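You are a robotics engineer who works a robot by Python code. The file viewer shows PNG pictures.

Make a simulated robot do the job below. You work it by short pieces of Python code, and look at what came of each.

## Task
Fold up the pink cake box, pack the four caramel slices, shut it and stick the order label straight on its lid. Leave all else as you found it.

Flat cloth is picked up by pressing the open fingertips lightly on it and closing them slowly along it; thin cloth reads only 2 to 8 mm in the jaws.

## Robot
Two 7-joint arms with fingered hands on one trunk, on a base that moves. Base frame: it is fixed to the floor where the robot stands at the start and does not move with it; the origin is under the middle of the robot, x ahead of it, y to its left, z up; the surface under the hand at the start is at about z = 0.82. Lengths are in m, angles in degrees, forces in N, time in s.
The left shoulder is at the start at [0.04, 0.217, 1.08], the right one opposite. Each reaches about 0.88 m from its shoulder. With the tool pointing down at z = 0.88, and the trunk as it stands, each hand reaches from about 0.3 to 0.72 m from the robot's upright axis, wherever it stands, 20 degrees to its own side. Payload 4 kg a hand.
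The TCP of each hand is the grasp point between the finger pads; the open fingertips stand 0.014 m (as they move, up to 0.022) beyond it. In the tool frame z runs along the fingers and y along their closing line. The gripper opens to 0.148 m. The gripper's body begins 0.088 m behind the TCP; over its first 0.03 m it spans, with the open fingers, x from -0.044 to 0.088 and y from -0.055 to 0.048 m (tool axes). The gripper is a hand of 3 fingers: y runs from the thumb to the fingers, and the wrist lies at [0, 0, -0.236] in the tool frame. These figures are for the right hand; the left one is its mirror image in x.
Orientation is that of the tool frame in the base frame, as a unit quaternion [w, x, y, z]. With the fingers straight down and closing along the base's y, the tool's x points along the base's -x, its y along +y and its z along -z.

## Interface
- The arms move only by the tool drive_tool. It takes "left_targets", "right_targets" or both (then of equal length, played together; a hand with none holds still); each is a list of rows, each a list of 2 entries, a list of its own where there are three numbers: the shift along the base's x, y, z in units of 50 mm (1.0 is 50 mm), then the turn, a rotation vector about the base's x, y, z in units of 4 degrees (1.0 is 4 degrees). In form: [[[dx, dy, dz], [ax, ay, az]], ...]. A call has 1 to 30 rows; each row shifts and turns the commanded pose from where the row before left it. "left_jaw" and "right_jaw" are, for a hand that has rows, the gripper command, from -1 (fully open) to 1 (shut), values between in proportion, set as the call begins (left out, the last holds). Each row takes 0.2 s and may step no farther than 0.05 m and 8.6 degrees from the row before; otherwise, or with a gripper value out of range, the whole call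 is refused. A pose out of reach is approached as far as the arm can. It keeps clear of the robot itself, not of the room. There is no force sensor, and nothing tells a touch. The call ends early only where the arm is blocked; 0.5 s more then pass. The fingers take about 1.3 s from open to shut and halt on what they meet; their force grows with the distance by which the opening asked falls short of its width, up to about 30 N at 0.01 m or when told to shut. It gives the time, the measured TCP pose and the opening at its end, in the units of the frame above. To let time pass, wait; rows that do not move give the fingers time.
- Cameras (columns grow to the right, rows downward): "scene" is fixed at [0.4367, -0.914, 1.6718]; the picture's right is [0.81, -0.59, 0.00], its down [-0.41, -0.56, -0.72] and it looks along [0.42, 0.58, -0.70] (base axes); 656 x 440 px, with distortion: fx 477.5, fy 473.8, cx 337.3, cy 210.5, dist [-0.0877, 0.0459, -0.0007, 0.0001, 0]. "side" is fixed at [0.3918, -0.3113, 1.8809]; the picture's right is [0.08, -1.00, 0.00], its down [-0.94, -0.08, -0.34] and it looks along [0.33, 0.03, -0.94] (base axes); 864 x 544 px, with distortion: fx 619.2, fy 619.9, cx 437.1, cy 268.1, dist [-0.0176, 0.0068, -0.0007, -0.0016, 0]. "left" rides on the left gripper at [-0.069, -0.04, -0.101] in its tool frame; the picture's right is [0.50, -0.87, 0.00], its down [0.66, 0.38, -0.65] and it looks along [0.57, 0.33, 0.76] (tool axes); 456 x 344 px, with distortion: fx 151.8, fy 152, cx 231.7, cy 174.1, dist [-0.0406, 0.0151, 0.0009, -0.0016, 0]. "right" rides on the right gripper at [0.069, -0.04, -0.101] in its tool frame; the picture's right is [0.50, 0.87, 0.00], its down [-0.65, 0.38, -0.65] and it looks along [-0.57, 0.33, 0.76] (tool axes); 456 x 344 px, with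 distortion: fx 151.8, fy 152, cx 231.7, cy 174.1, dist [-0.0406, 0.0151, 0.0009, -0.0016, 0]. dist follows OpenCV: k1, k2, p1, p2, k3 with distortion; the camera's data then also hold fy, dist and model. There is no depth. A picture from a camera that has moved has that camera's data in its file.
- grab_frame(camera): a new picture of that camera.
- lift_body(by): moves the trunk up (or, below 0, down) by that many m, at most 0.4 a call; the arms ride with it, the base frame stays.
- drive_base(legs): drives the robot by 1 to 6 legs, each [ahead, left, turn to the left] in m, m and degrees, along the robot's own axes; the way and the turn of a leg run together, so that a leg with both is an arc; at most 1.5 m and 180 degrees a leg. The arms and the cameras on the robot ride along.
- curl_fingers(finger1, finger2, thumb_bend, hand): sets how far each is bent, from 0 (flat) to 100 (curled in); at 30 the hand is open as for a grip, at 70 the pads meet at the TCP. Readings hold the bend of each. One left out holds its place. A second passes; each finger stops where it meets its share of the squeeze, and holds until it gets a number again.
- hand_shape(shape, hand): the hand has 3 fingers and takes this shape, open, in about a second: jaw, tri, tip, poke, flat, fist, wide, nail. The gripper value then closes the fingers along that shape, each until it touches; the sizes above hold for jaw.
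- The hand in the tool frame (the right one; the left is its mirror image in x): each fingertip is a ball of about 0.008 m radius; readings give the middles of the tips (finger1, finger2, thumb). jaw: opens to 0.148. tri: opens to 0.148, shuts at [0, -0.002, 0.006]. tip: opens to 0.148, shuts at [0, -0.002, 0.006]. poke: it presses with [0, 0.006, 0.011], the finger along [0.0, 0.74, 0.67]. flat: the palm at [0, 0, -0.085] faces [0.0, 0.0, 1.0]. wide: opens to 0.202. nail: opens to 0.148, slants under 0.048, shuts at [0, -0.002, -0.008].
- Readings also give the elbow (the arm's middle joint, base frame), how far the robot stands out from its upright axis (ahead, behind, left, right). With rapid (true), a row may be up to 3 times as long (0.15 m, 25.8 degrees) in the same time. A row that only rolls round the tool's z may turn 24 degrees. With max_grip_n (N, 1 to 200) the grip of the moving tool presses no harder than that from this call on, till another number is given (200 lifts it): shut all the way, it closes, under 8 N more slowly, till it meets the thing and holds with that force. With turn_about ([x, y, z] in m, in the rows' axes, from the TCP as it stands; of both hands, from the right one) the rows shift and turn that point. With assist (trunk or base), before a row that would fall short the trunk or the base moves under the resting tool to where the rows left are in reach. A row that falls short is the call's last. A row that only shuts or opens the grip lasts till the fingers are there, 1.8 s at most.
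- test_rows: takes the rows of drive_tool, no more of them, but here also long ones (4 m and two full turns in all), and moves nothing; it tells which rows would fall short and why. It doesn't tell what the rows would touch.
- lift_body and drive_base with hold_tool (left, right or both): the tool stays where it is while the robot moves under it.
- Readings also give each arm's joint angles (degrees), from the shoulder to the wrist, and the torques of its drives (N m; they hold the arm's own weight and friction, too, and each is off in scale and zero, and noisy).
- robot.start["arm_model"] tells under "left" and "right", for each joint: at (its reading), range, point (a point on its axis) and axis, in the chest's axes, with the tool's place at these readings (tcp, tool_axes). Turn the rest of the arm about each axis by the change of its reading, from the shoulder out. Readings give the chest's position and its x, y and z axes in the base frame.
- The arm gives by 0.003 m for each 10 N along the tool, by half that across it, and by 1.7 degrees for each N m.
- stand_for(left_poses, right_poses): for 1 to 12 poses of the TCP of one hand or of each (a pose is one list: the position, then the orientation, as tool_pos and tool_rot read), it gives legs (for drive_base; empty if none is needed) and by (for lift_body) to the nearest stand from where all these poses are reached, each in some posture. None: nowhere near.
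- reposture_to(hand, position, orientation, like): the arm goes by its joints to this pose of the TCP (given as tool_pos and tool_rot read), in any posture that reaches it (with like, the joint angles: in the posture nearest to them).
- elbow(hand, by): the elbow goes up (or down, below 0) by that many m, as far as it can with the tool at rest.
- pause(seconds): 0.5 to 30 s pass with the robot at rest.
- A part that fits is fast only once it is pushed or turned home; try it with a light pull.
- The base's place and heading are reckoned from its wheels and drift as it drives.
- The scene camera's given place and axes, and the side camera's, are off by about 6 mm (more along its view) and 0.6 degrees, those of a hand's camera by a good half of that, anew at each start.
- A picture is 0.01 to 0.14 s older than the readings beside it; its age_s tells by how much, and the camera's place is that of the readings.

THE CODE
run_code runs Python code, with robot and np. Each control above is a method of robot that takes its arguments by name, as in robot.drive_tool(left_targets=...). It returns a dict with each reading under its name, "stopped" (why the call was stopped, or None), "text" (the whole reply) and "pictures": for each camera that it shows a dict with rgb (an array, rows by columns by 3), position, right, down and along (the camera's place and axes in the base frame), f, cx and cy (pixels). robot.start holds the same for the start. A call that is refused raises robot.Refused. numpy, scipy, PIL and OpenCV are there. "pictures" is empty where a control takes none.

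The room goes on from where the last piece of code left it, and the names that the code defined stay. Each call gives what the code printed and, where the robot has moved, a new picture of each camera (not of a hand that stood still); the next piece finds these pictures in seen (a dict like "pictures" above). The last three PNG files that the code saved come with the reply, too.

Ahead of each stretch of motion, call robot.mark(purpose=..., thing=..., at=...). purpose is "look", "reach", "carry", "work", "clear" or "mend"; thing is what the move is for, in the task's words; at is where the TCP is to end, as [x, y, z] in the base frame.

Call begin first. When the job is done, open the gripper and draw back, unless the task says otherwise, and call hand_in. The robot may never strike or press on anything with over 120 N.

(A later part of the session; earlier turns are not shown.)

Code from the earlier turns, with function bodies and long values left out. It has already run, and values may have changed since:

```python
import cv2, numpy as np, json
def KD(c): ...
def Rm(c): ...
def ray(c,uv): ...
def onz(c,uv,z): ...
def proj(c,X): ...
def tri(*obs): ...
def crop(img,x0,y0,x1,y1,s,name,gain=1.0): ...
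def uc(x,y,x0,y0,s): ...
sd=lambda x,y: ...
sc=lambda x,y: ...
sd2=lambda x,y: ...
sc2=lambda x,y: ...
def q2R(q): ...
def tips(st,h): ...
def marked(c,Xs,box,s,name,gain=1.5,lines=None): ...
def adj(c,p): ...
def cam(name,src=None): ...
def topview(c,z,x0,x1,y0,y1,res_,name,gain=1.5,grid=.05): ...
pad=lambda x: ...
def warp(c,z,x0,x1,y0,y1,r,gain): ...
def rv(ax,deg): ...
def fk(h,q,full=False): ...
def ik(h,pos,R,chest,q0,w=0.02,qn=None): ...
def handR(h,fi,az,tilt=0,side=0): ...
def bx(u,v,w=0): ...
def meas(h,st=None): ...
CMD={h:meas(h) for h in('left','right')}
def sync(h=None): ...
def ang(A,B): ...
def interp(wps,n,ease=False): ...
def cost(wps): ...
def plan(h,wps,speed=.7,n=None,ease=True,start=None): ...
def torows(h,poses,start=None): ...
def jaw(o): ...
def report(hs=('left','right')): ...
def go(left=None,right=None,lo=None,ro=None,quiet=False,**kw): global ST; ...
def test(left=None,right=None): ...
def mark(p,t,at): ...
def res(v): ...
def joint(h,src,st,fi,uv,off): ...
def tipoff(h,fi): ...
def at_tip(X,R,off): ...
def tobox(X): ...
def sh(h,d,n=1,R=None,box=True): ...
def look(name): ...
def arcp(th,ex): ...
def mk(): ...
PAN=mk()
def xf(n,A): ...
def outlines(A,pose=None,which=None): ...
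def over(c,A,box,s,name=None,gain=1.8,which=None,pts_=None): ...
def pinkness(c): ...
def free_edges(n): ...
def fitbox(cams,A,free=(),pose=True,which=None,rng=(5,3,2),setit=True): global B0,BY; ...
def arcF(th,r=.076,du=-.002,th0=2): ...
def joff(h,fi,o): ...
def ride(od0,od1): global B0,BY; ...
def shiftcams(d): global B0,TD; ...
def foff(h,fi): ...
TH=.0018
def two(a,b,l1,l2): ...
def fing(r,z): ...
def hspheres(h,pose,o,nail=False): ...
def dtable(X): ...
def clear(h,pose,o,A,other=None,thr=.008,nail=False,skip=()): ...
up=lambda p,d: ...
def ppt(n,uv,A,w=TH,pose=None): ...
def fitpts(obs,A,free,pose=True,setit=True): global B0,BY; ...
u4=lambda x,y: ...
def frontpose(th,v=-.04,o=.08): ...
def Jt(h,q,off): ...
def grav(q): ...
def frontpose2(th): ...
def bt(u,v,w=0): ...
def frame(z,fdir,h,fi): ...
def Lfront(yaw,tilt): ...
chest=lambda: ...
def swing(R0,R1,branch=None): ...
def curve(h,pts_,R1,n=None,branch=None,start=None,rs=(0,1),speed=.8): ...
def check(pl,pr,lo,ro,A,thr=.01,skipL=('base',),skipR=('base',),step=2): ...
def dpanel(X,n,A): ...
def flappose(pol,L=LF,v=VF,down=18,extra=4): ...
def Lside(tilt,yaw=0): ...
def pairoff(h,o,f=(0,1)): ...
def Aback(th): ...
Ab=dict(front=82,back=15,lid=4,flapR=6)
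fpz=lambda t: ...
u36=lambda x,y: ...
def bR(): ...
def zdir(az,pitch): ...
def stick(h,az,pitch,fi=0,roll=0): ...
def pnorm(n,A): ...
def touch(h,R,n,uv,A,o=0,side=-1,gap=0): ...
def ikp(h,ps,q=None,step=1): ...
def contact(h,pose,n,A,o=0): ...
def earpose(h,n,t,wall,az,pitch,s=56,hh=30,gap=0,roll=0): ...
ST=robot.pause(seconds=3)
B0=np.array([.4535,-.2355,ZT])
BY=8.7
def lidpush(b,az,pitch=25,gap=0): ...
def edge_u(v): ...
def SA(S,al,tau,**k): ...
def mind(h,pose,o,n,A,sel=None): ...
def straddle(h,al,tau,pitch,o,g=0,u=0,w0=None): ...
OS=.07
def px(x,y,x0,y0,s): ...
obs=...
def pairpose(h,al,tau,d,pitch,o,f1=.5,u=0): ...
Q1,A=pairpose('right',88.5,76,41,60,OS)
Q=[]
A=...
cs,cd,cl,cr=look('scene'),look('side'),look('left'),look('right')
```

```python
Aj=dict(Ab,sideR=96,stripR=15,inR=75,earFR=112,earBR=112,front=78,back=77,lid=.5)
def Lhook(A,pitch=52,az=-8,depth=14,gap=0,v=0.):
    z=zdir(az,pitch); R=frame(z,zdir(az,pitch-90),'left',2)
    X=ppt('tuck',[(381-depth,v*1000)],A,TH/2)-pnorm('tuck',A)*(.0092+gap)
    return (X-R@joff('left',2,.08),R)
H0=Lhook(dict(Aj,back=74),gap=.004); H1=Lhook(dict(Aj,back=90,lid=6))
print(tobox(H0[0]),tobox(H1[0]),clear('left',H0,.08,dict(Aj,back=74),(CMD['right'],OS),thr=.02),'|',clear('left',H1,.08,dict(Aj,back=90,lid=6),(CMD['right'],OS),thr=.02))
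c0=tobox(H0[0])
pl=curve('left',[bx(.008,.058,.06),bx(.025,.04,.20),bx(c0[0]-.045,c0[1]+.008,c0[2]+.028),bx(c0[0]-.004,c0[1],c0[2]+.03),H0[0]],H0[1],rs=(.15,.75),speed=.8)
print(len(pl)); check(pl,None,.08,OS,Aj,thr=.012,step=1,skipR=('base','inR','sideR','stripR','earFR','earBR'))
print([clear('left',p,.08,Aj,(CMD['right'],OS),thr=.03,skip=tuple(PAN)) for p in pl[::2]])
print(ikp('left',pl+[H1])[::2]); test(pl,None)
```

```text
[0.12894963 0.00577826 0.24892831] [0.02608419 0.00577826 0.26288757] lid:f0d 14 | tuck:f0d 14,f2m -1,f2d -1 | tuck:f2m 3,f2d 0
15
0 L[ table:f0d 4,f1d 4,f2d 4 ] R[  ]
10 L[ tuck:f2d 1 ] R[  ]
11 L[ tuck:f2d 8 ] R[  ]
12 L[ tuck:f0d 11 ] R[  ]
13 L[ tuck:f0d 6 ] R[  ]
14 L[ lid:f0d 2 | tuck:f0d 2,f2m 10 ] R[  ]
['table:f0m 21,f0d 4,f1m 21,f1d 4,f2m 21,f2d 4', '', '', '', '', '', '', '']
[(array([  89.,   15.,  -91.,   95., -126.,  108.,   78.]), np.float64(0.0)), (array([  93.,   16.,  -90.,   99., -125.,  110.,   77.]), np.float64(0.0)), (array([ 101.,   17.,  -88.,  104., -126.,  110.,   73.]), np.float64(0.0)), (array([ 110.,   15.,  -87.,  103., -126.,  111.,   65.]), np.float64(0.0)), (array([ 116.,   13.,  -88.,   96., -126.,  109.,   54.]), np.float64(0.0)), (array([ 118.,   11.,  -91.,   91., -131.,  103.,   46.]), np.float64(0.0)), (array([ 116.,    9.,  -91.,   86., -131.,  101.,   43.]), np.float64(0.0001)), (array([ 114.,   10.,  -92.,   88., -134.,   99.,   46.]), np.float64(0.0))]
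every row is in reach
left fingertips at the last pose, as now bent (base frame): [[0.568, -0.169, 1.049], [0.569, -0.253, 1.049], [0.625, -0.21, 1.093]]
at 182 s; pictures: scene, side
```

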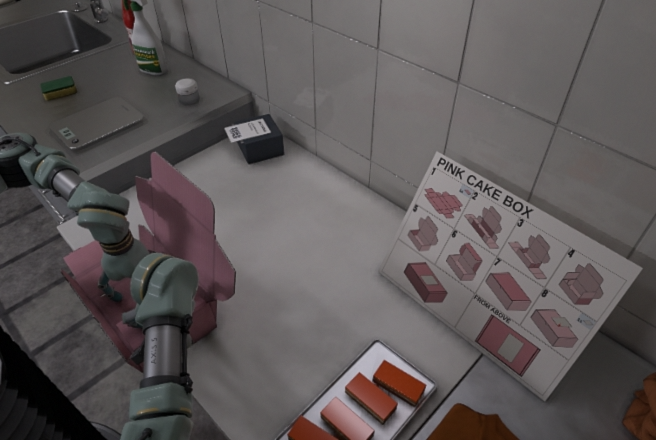

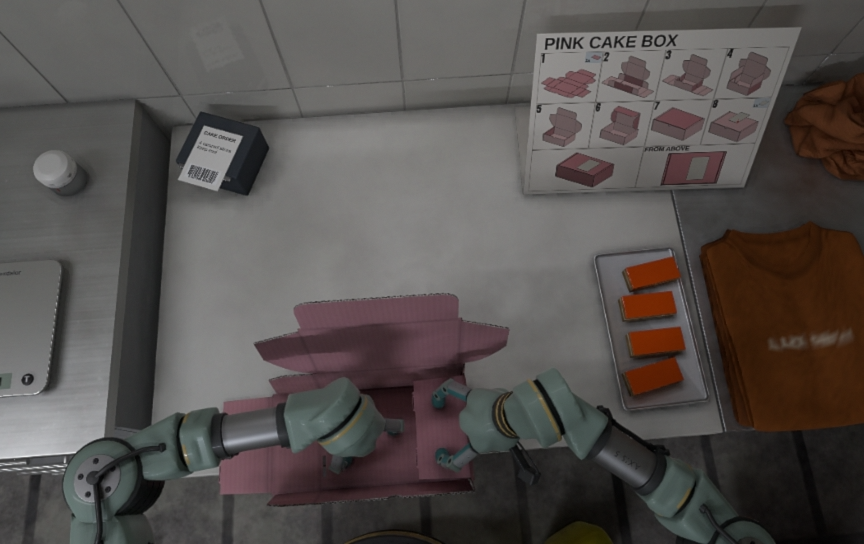

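```python
H0=Lhook(dict(Aj,back=75),gap=.004); c0=tobox(H0[0])
pl=curve('left',[bx(.008,.058,.06),bx(.02,.04,.21),bx(c0[0]-.05,c0[1]+.008,c0[2]+.042),bx(c0[0]-.002,c0[1],c0[2]+.036),H0[0]],H0[1],rs=(.15,.75),speed=.8)
Q1,A=pairpose('right',85,76,39,58,OS,.42); print(tobox(Q1[0]))
pr=plan('right',[Q1],n=4)
check(pl,[Q1],.08,OS,dict(A,back=76),thr=.01,step=1,skipR=('base','inR','sideR','stripR','earFR','earBR'))
mark('mend','pink cake box back wall',H0[0])
go([CMD['left']]*3+pl,pr)
cs,cd,cl,cr=look('scene'),look('side'),look('left'),look('right')
A.update(back=75)
over(cs,A,(30,100,300,440),4,'a.png'); over(cr,A,(150,0,400,220),6,'b.png',gain=2.2); over(cd,A,(200,270,600,544),4,'c.png')
```

```text
[ 2.34457952e-17 -1.12978683e-01  9.88795337e-02]
0 L[ table:f0d 3,f1d 3,f2d 3 ] R[  ]
13 L[ tuck:f2d 9 ] R[  ]
14 L[ tuck:f2d 5 ] R[  ]
15 L[ tuck:f2m 4,f2d 5 ] R[  ]
left pos [ 0.5788 -0.2111  1.0704] err [ 1.7 -0.9  0.9] ang 0.5 open 0.0807 bend [48.0, 49.0, 48.0] q [115.4, 10.4, -92.6, 91.1, -132.9, 99.3, 48.0] 
   tips [[-0.0421, 0.0234, 0.0061], [0.0412, 0.0239, 0.006], [0.0002, -0.0487, 0.0062]] tq [15.79, 2.99, 5.81, -0.18, -0.22, -0.5, -0.02]
right pos [ 0.4718 -0.3446  0.9173] err [-1.   2.1 -0.6] ang 0.5 open 0.0699 bend [51.0, 51.0, 51.0] q [81.8, 50.0, -71.0, 104.7, -99.6, 93.7, 111.7] 
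   tips [[0.037, 0.0204, 0.0051], [-0.0382, 0.0215, 0.0061], [0.0002, -0.0438, 0.006]] tq [12.11, 1.04, 4.03, 0.97, 0.24, -0.13, 0.08]
at 187 s; pictures: scene, right, left, side, a.png, b.png, c.png
```

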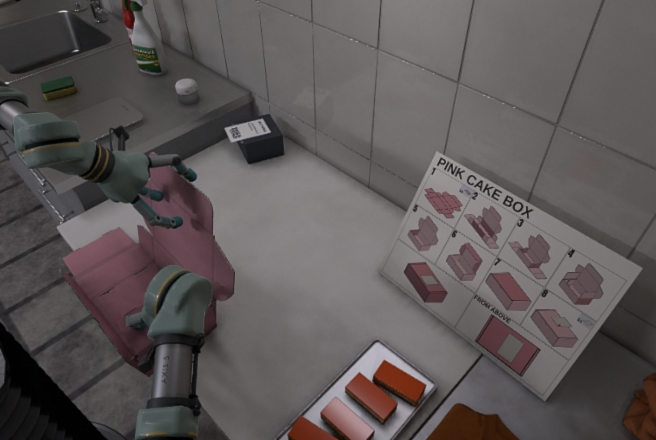

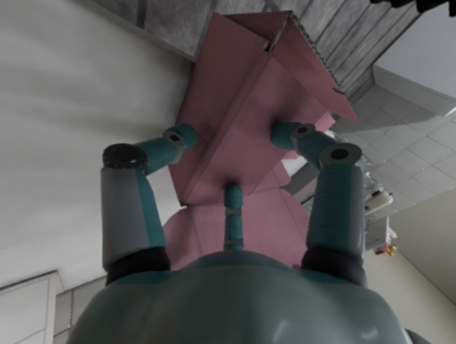

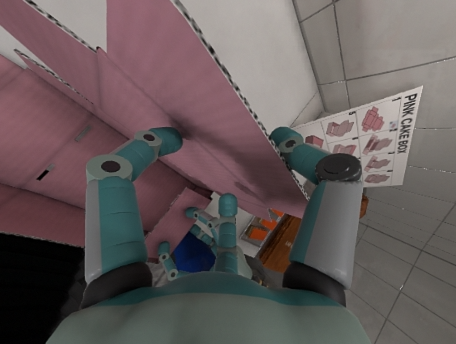

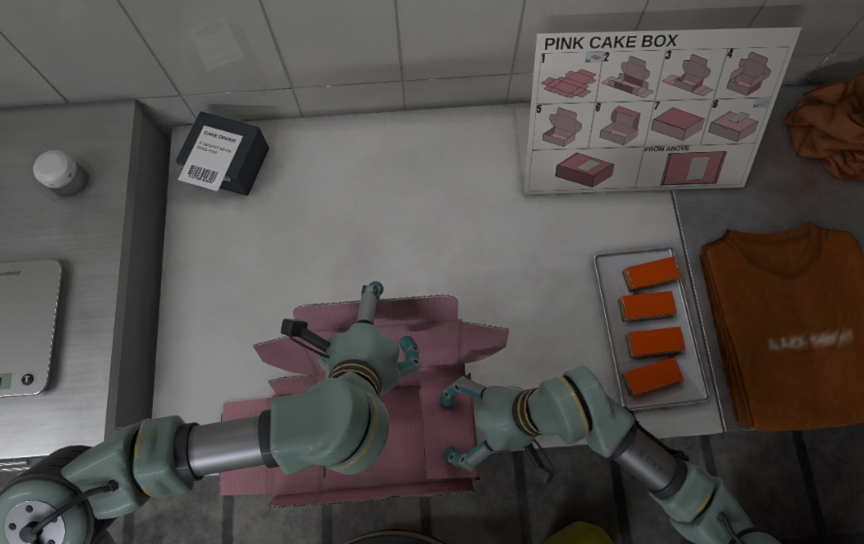

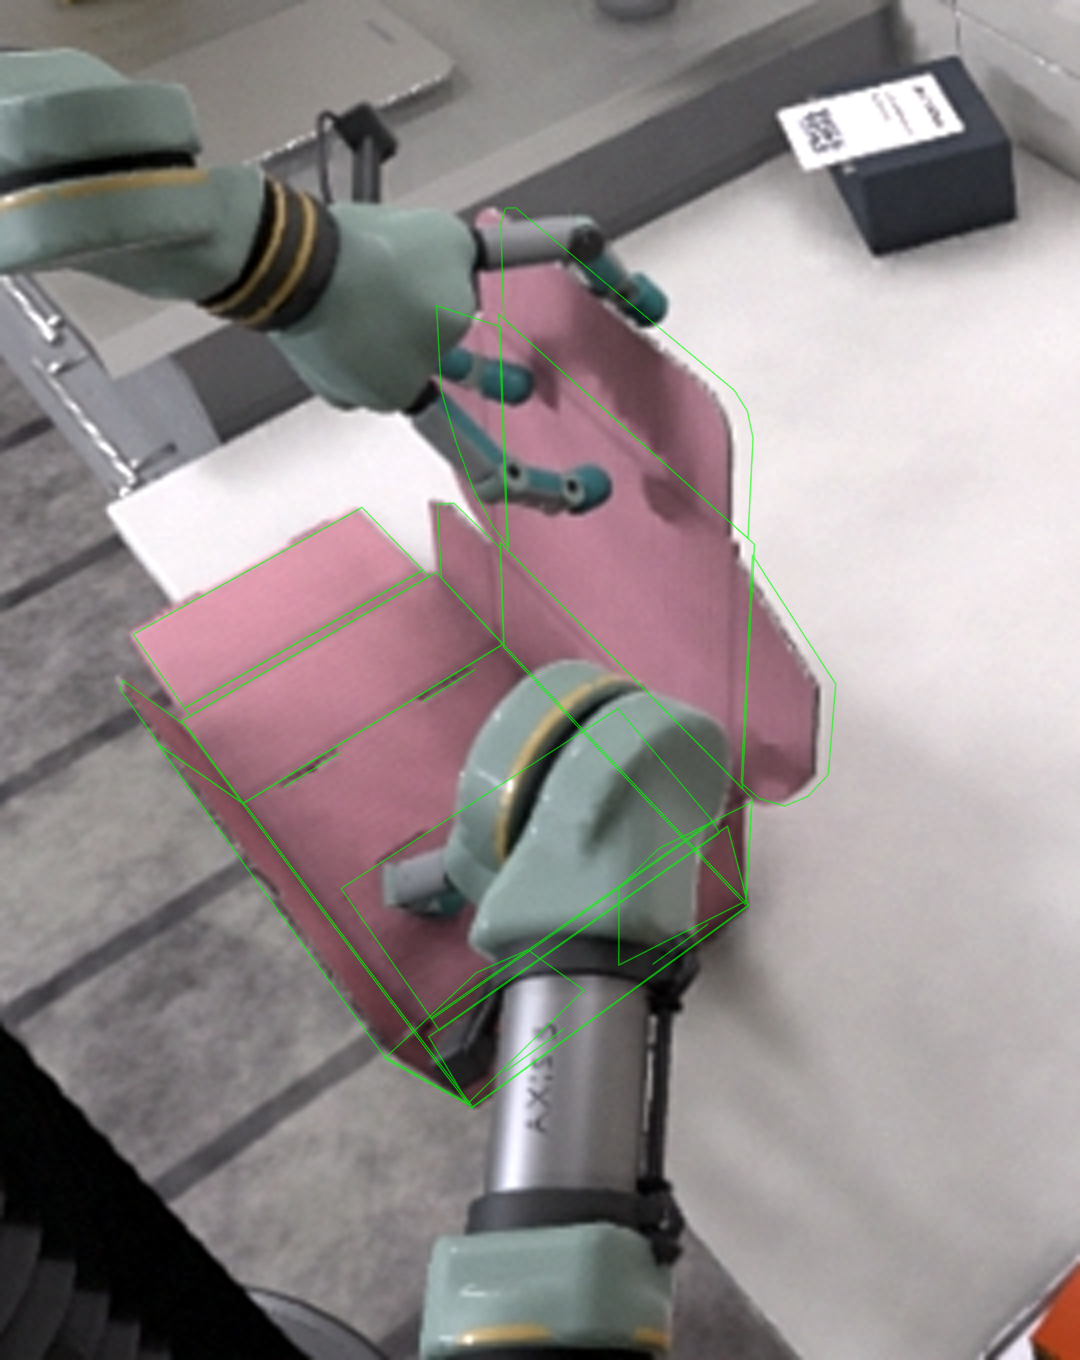

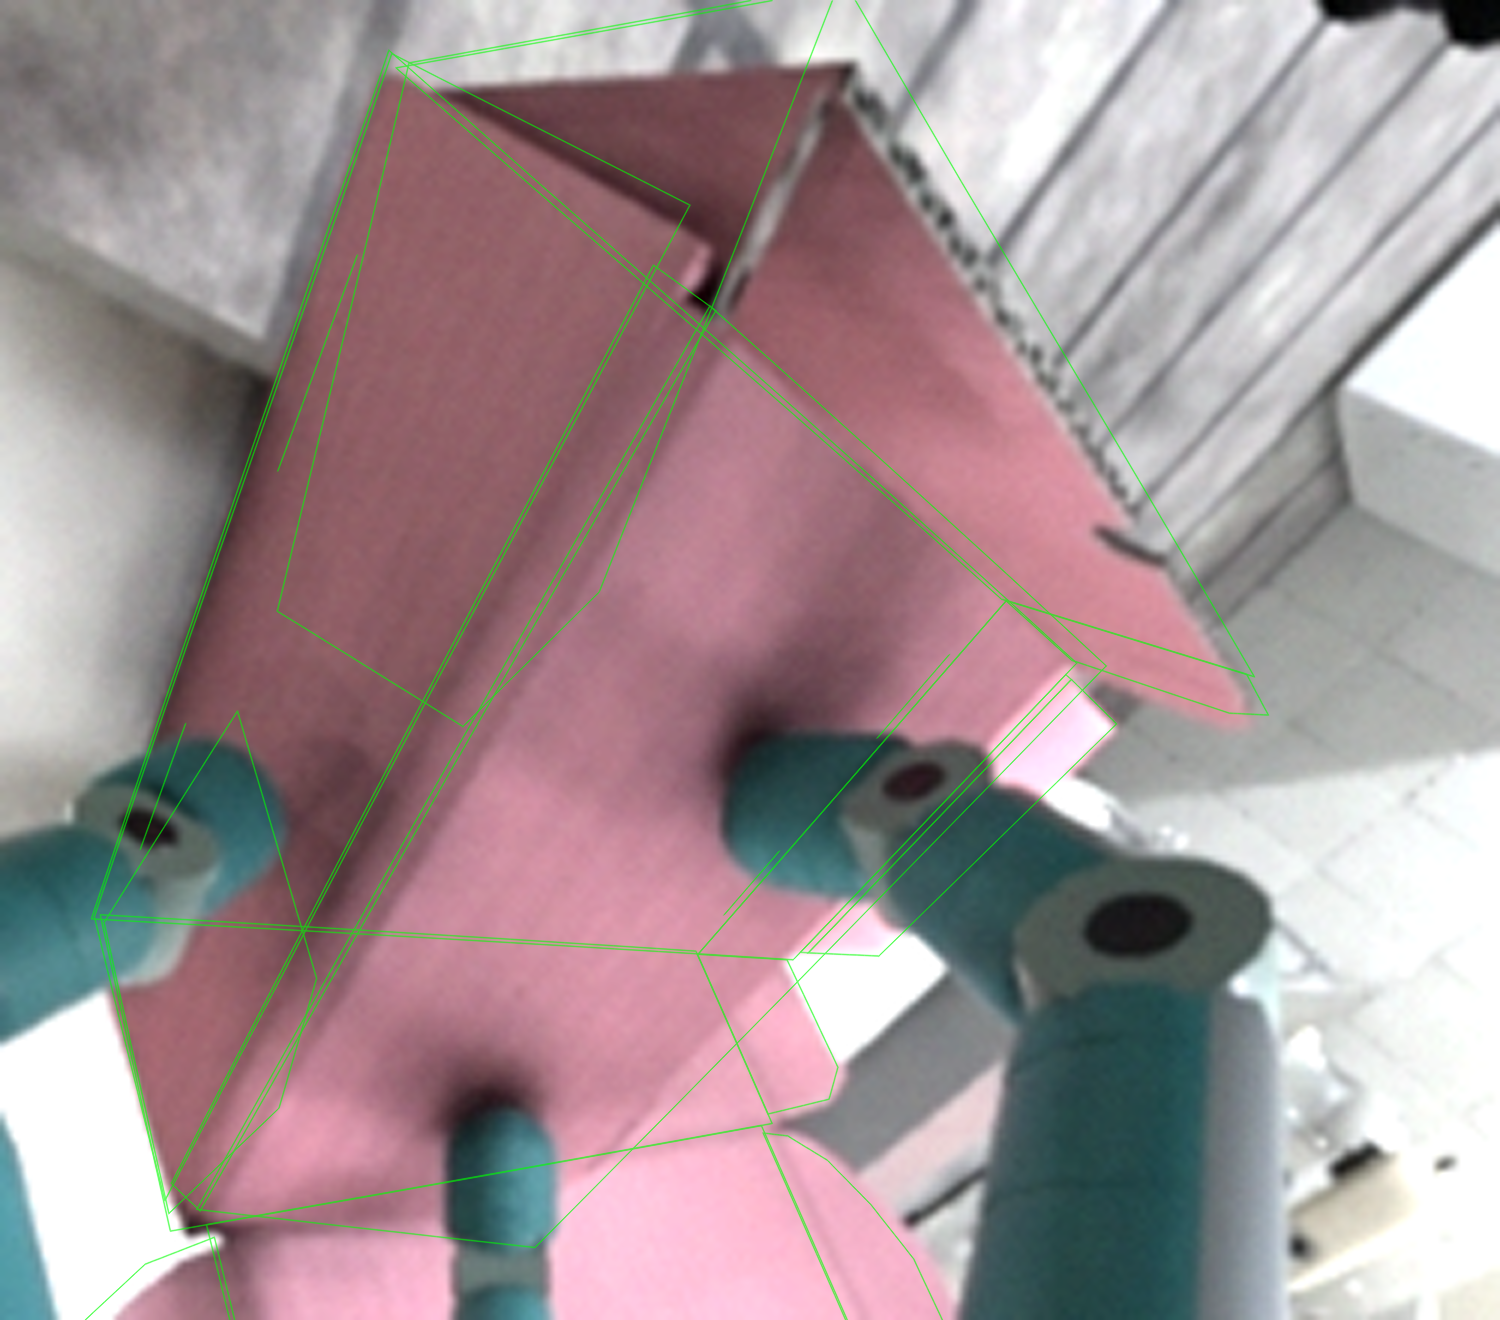

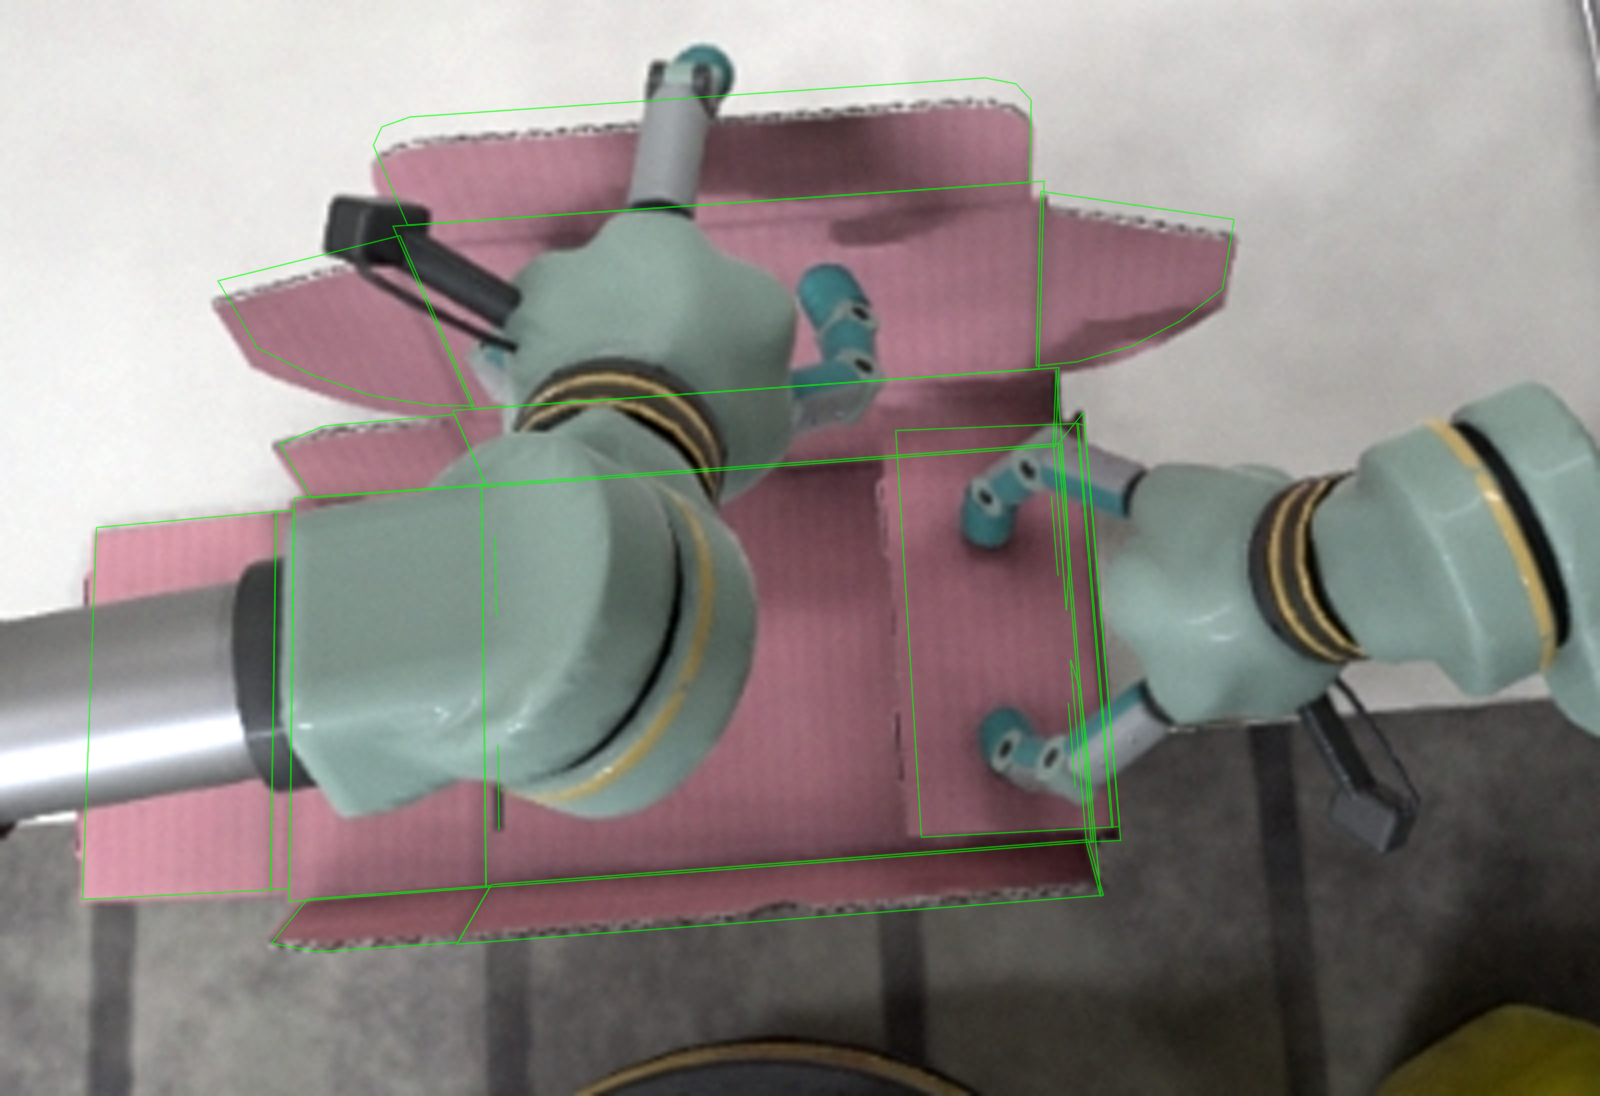

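```python
Hs=[Lhook(dict(Aj,back=b,lid=l),v=v) for b,l,v in [(80,2,.008),(86,4,.018),(90,6,.028)]]
pl=plan('left',Hs,speed=.4); print(len(pl))
mark('mend','pink cake box back wall',pl[-1][0])
go(pl,None)
cs,cd,cl,cr=look('scene'),look('side'),look('left'),look('right')
A.update(back=90,lid=6,front=77)
over(cs,A,(30,100,300,440),4,'a.png'); over(cr,A,(150,0,400,260),5,'b.png',gain=2.2); over(cd,A,(200,270,600,544),4,'c.png')
```

```text
6
left pos [ 0.4768 -0.1979  1.0821] err [ 0.9 -0.2  0.2] ang 0.5 open 0.081 bend [48.0, 49.0, 48.0] q [121.1, 15.4, -89.3, 112.3, -131.6, 107.6, 59.5] 
   tips [[-0.0421, 0.0234, 0.0061], [0.0412, 0.0239, 0.006], [0.0002, -0.0487, 0.0062]] tq [13.81, 2.5, 5.59, -0.9, 0.01, -0.22, -0.11]
at 188 s; pictures: scene, left, side, a.png, b.png, c.png
```

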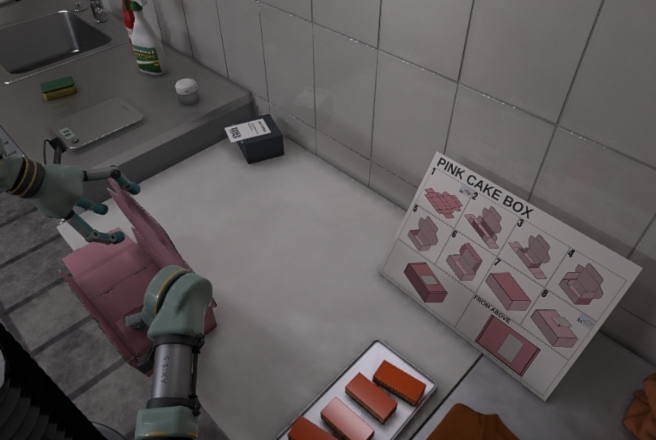

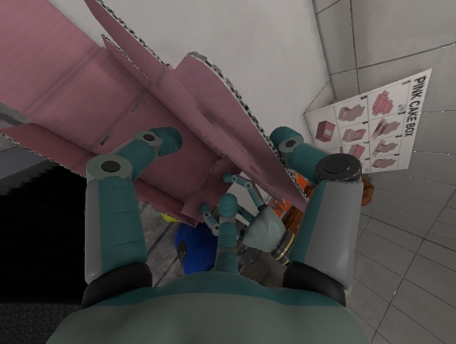

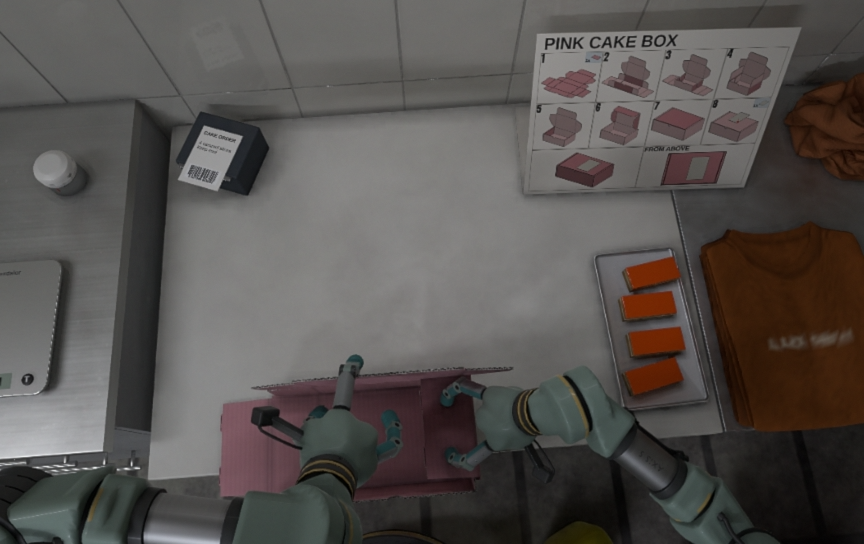

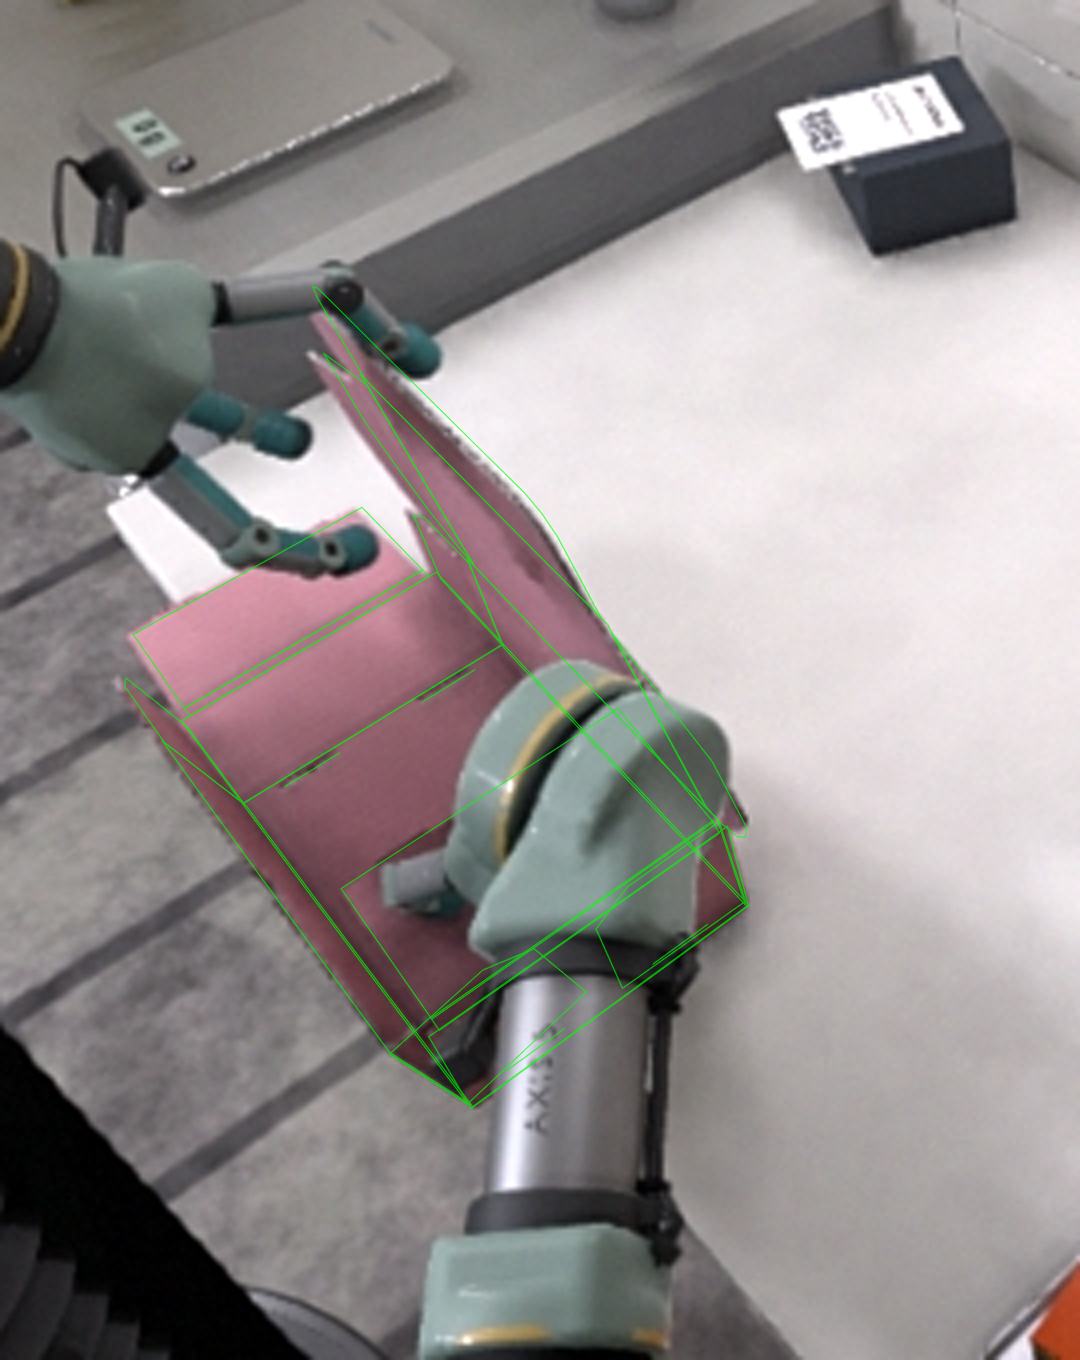

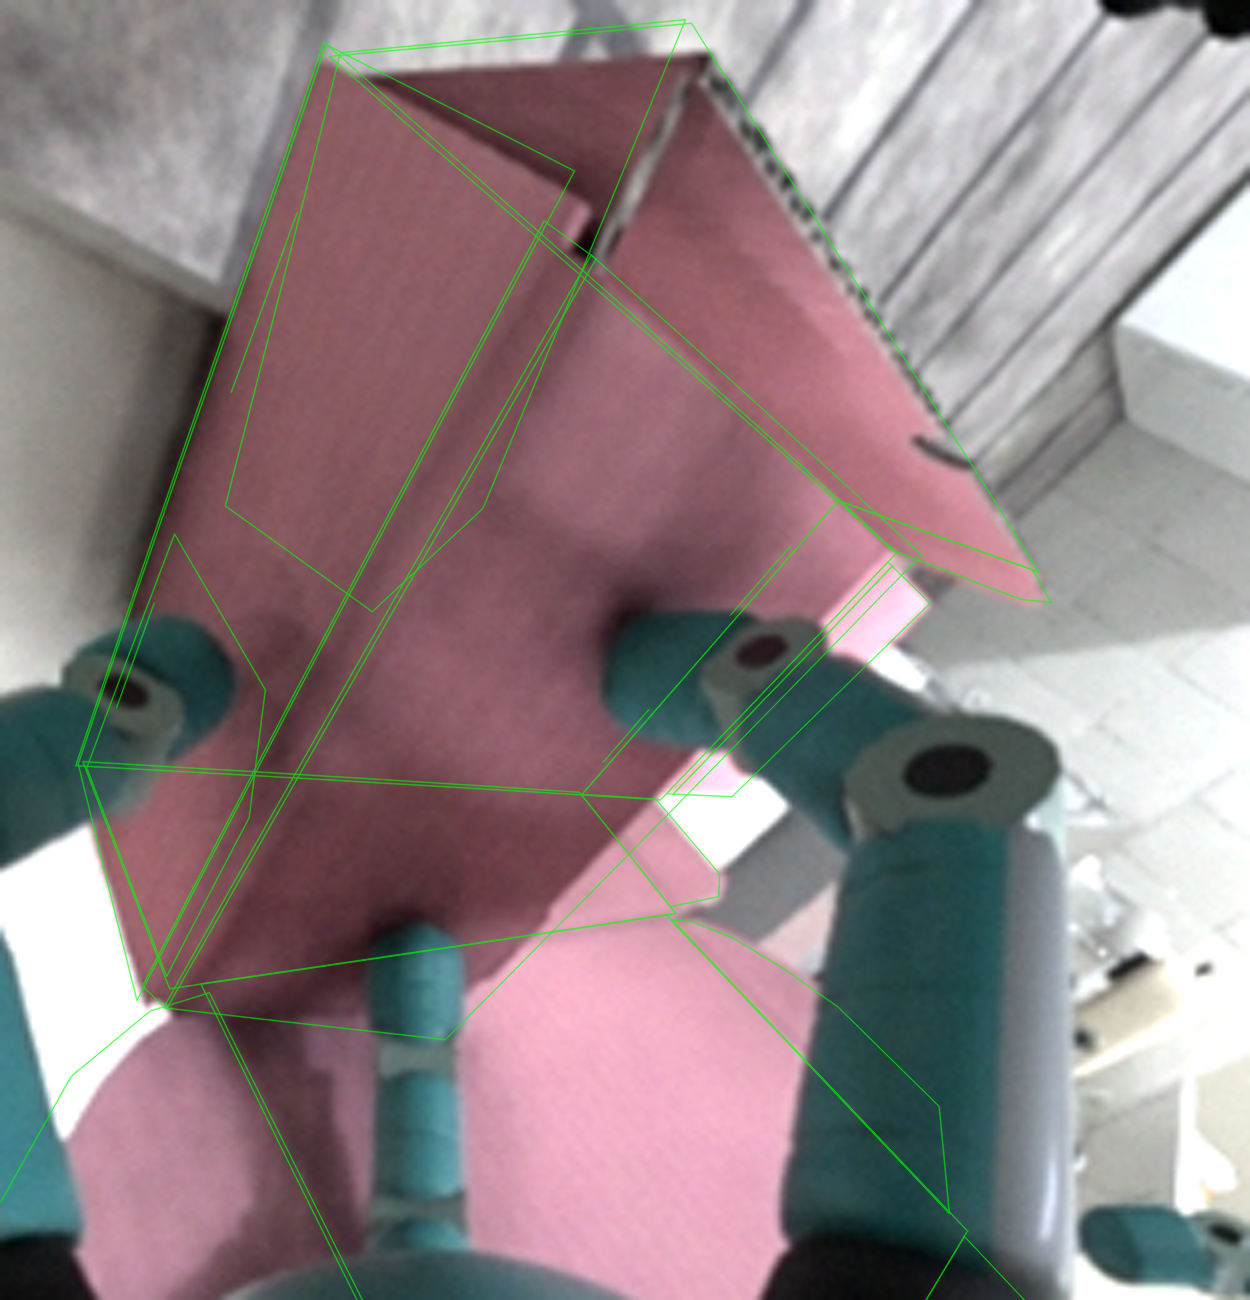

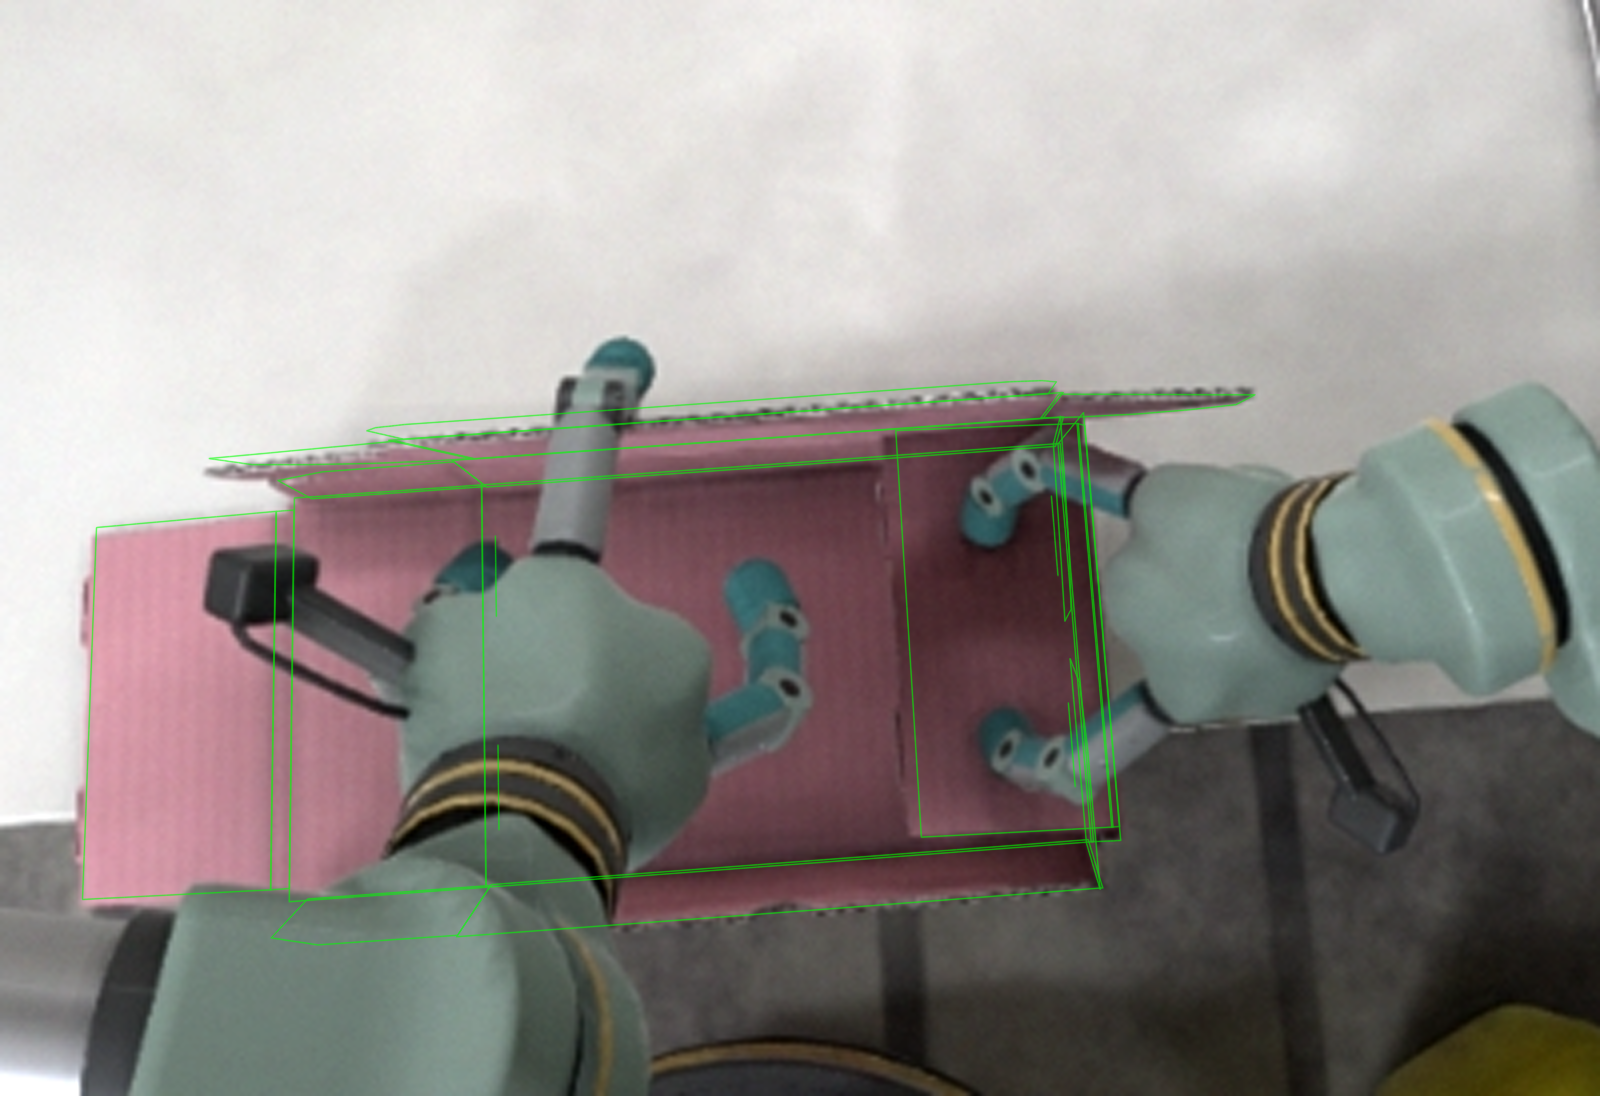

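```python
fitbox([cs,cd],Ab,free=(),pose=True,which=['sideL','inL','stripL'],setit=False)
Ab.update(back=90,lid=6,front=77); BY+=.35; B0=B0+np.array([-.0008,0,0])
Q=[]
for al,tau,d,pi,f1 in [(87,88,41,60,.42),(88,102,42,63,.4)]:
    q,A=pairpose('right',al,tau,d,pi,OS,f1); Q.append(q); print(tobox(q[0]).round(4),'thumb',tobox(q[0]+q[1]@joff('right',2,OS)).round(4),clear('right',q,OS,A))
mark('work','pink cake box right inner wall',Q[-1][0])
go(None,plan('right',Q,n=4))
cs,cd,cl,cr=look('scene'),look('side'),look('left'),look('right')
over(cr,A,(150,0,400,220),6,'b.png',gain=2.2); over(cd,A,(400,350,500,520),6,'c.png')
```

```text
fit 65 rms 0.49 [ 0.4553 -0.2337  9.6182] ()
[ 0.     -0.1035  0.0907] thumb [ 0.     -0.1377  0.064 ] lid:f1p 8 | sideR:f2d 3 | inR:f0d -2,f1d -2
[-0.     -0.099   0.0805] thumb [-0.     -0.1346  0.0557] sideR:f2d 1 | inR:f0d -2,f1d -2
right pos [ 0.4702 -0.3323  0.9027] err [-0.2  0.5  3.2] ang 0.5 open 0.0694 bend [51.0, 51.0, 51.0] q [83.3, 46.6, -74.2, 105.7, -104.6, 95.0, 115.3] 
   tips [[0.0371, 0.0217, 0.0063], [-0.0373, 0.0218, 0.0055], [0.0002, -0.0438, 0.006]] tq [10.71, -0.07, 2.82, 0.8, -0.04, -0.04, 0.05]
at 190 s; pictures: scene, right, side, b.png, c.png
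```

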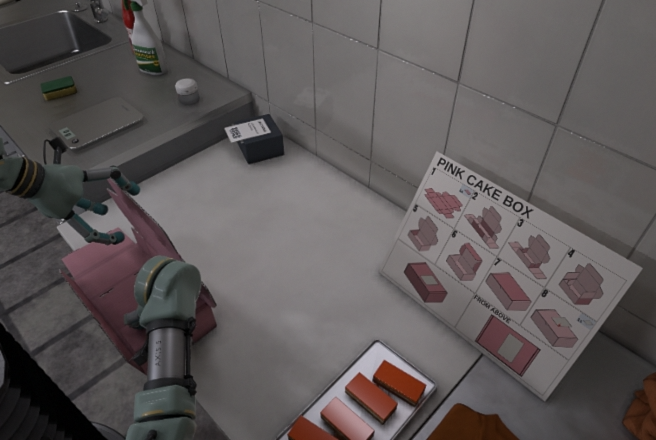

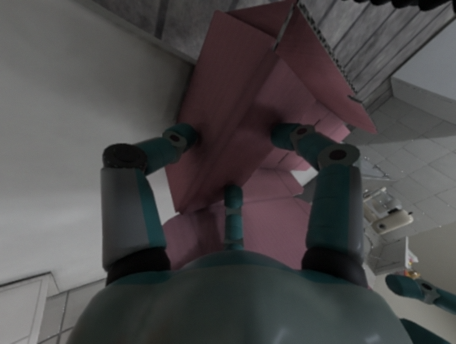

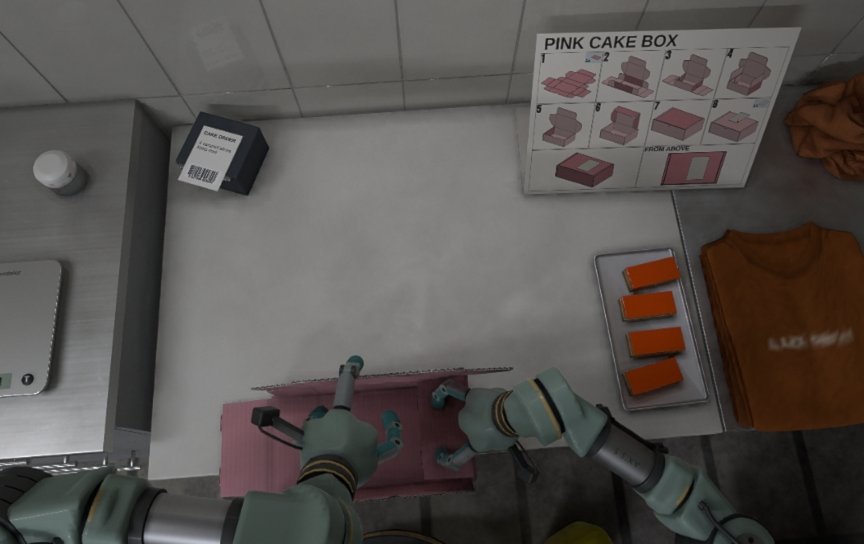

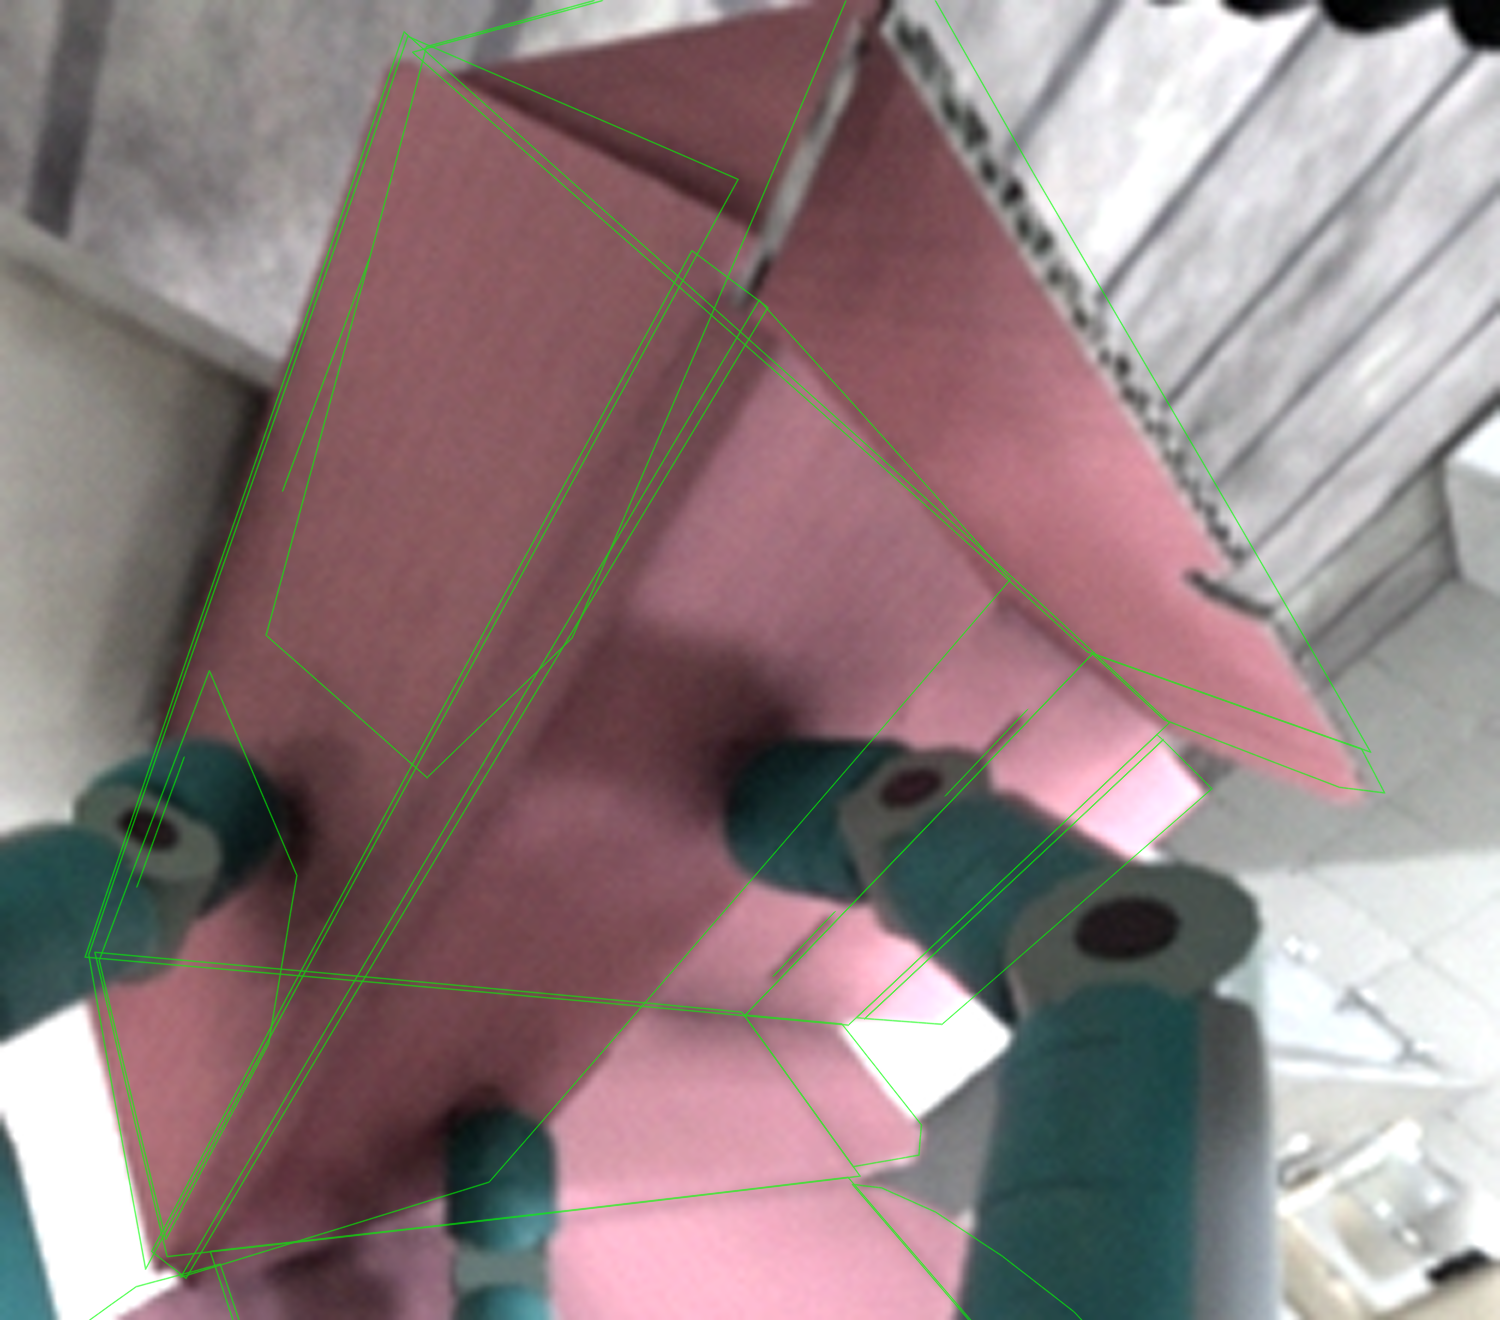

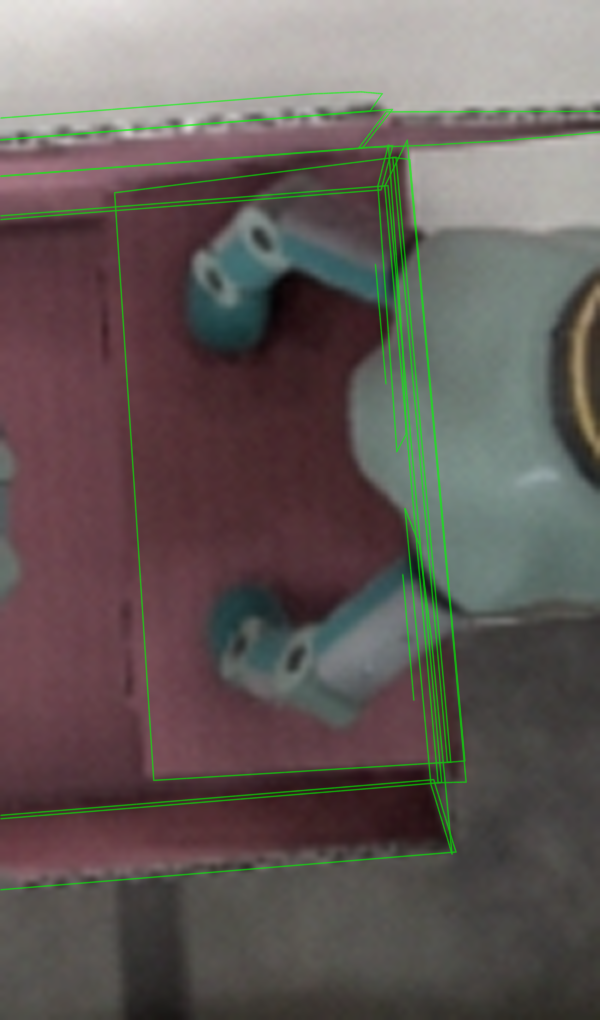

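```python
Q=[]
for al,tau,pi,o in [(89,115,68,.07),(89,127,74,.07),(89,137,77,.07),(89,150,78,.05),(89,162,78,.035),(90,178,78,.018)]:
    q,A=straddle('right',al,tau,pi,o); Q.append(q)
    print(tau,tobox(q[0]).round(4),contact('right',q,'inR',A,o),'thumb',tobox(q[0]+q[1]@joff('right',2,o)).round(4),clear('right',q,o,A,(CMD['left'],.08),thr=.015,skip=('inR','sideR','stripR','earFR','earBR')))
for z in (1.08,1.12,1.16): print(tobox(onz(cd,(550,369),z)).round(3))
print(tobox(meas('right')[0]-.236*meas('right')[1][:,2]))
```

```text
115 [ 0.     -0.0944  0.0709] ('f0d', array([ -37., -253.])) thumb [ 0.     -0.132   0.0492] lid:f1p 10,f1m 13
127 [ 0.     -0.0922  0.0599] ('f0d', array([ -37., -259.])) thumb [ 0.     -0.1319  0.0422] lid:f1p 11,f1m 15
137 [ 0.     -0.0912  0.0473] ('f0d', array([ -37., -267.])) thumb [ 0.     -0.1317  0.0317] lid:f1p 13 | tuck:wrist 9
150 [ 0.     -0.1008  0.047 ] ('f0d', array([ -29., -257.])) thumb [ 0.     -0.1318  0.0342] tuck:wrist 13
162 [ 0.     -0.1082  0.0494] ('f0d', array([ -22., -248.])) thumb [ 0.     -0.1319  0.0382] 
178 [-0.     -0.1158  0.0873] ('f0d', array([ -15., -205.])) thumb [ 0.     -0.1312  0.0779] 
[ 0.048 -0.219  0.261]
[ 0.042 -0.211  0.301]
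[ 0.035 -0.203  0.341]
[-0.00124782 -0.20689354  0.29329818]
at 190 s; pictures: none, as the robot has not moved
```

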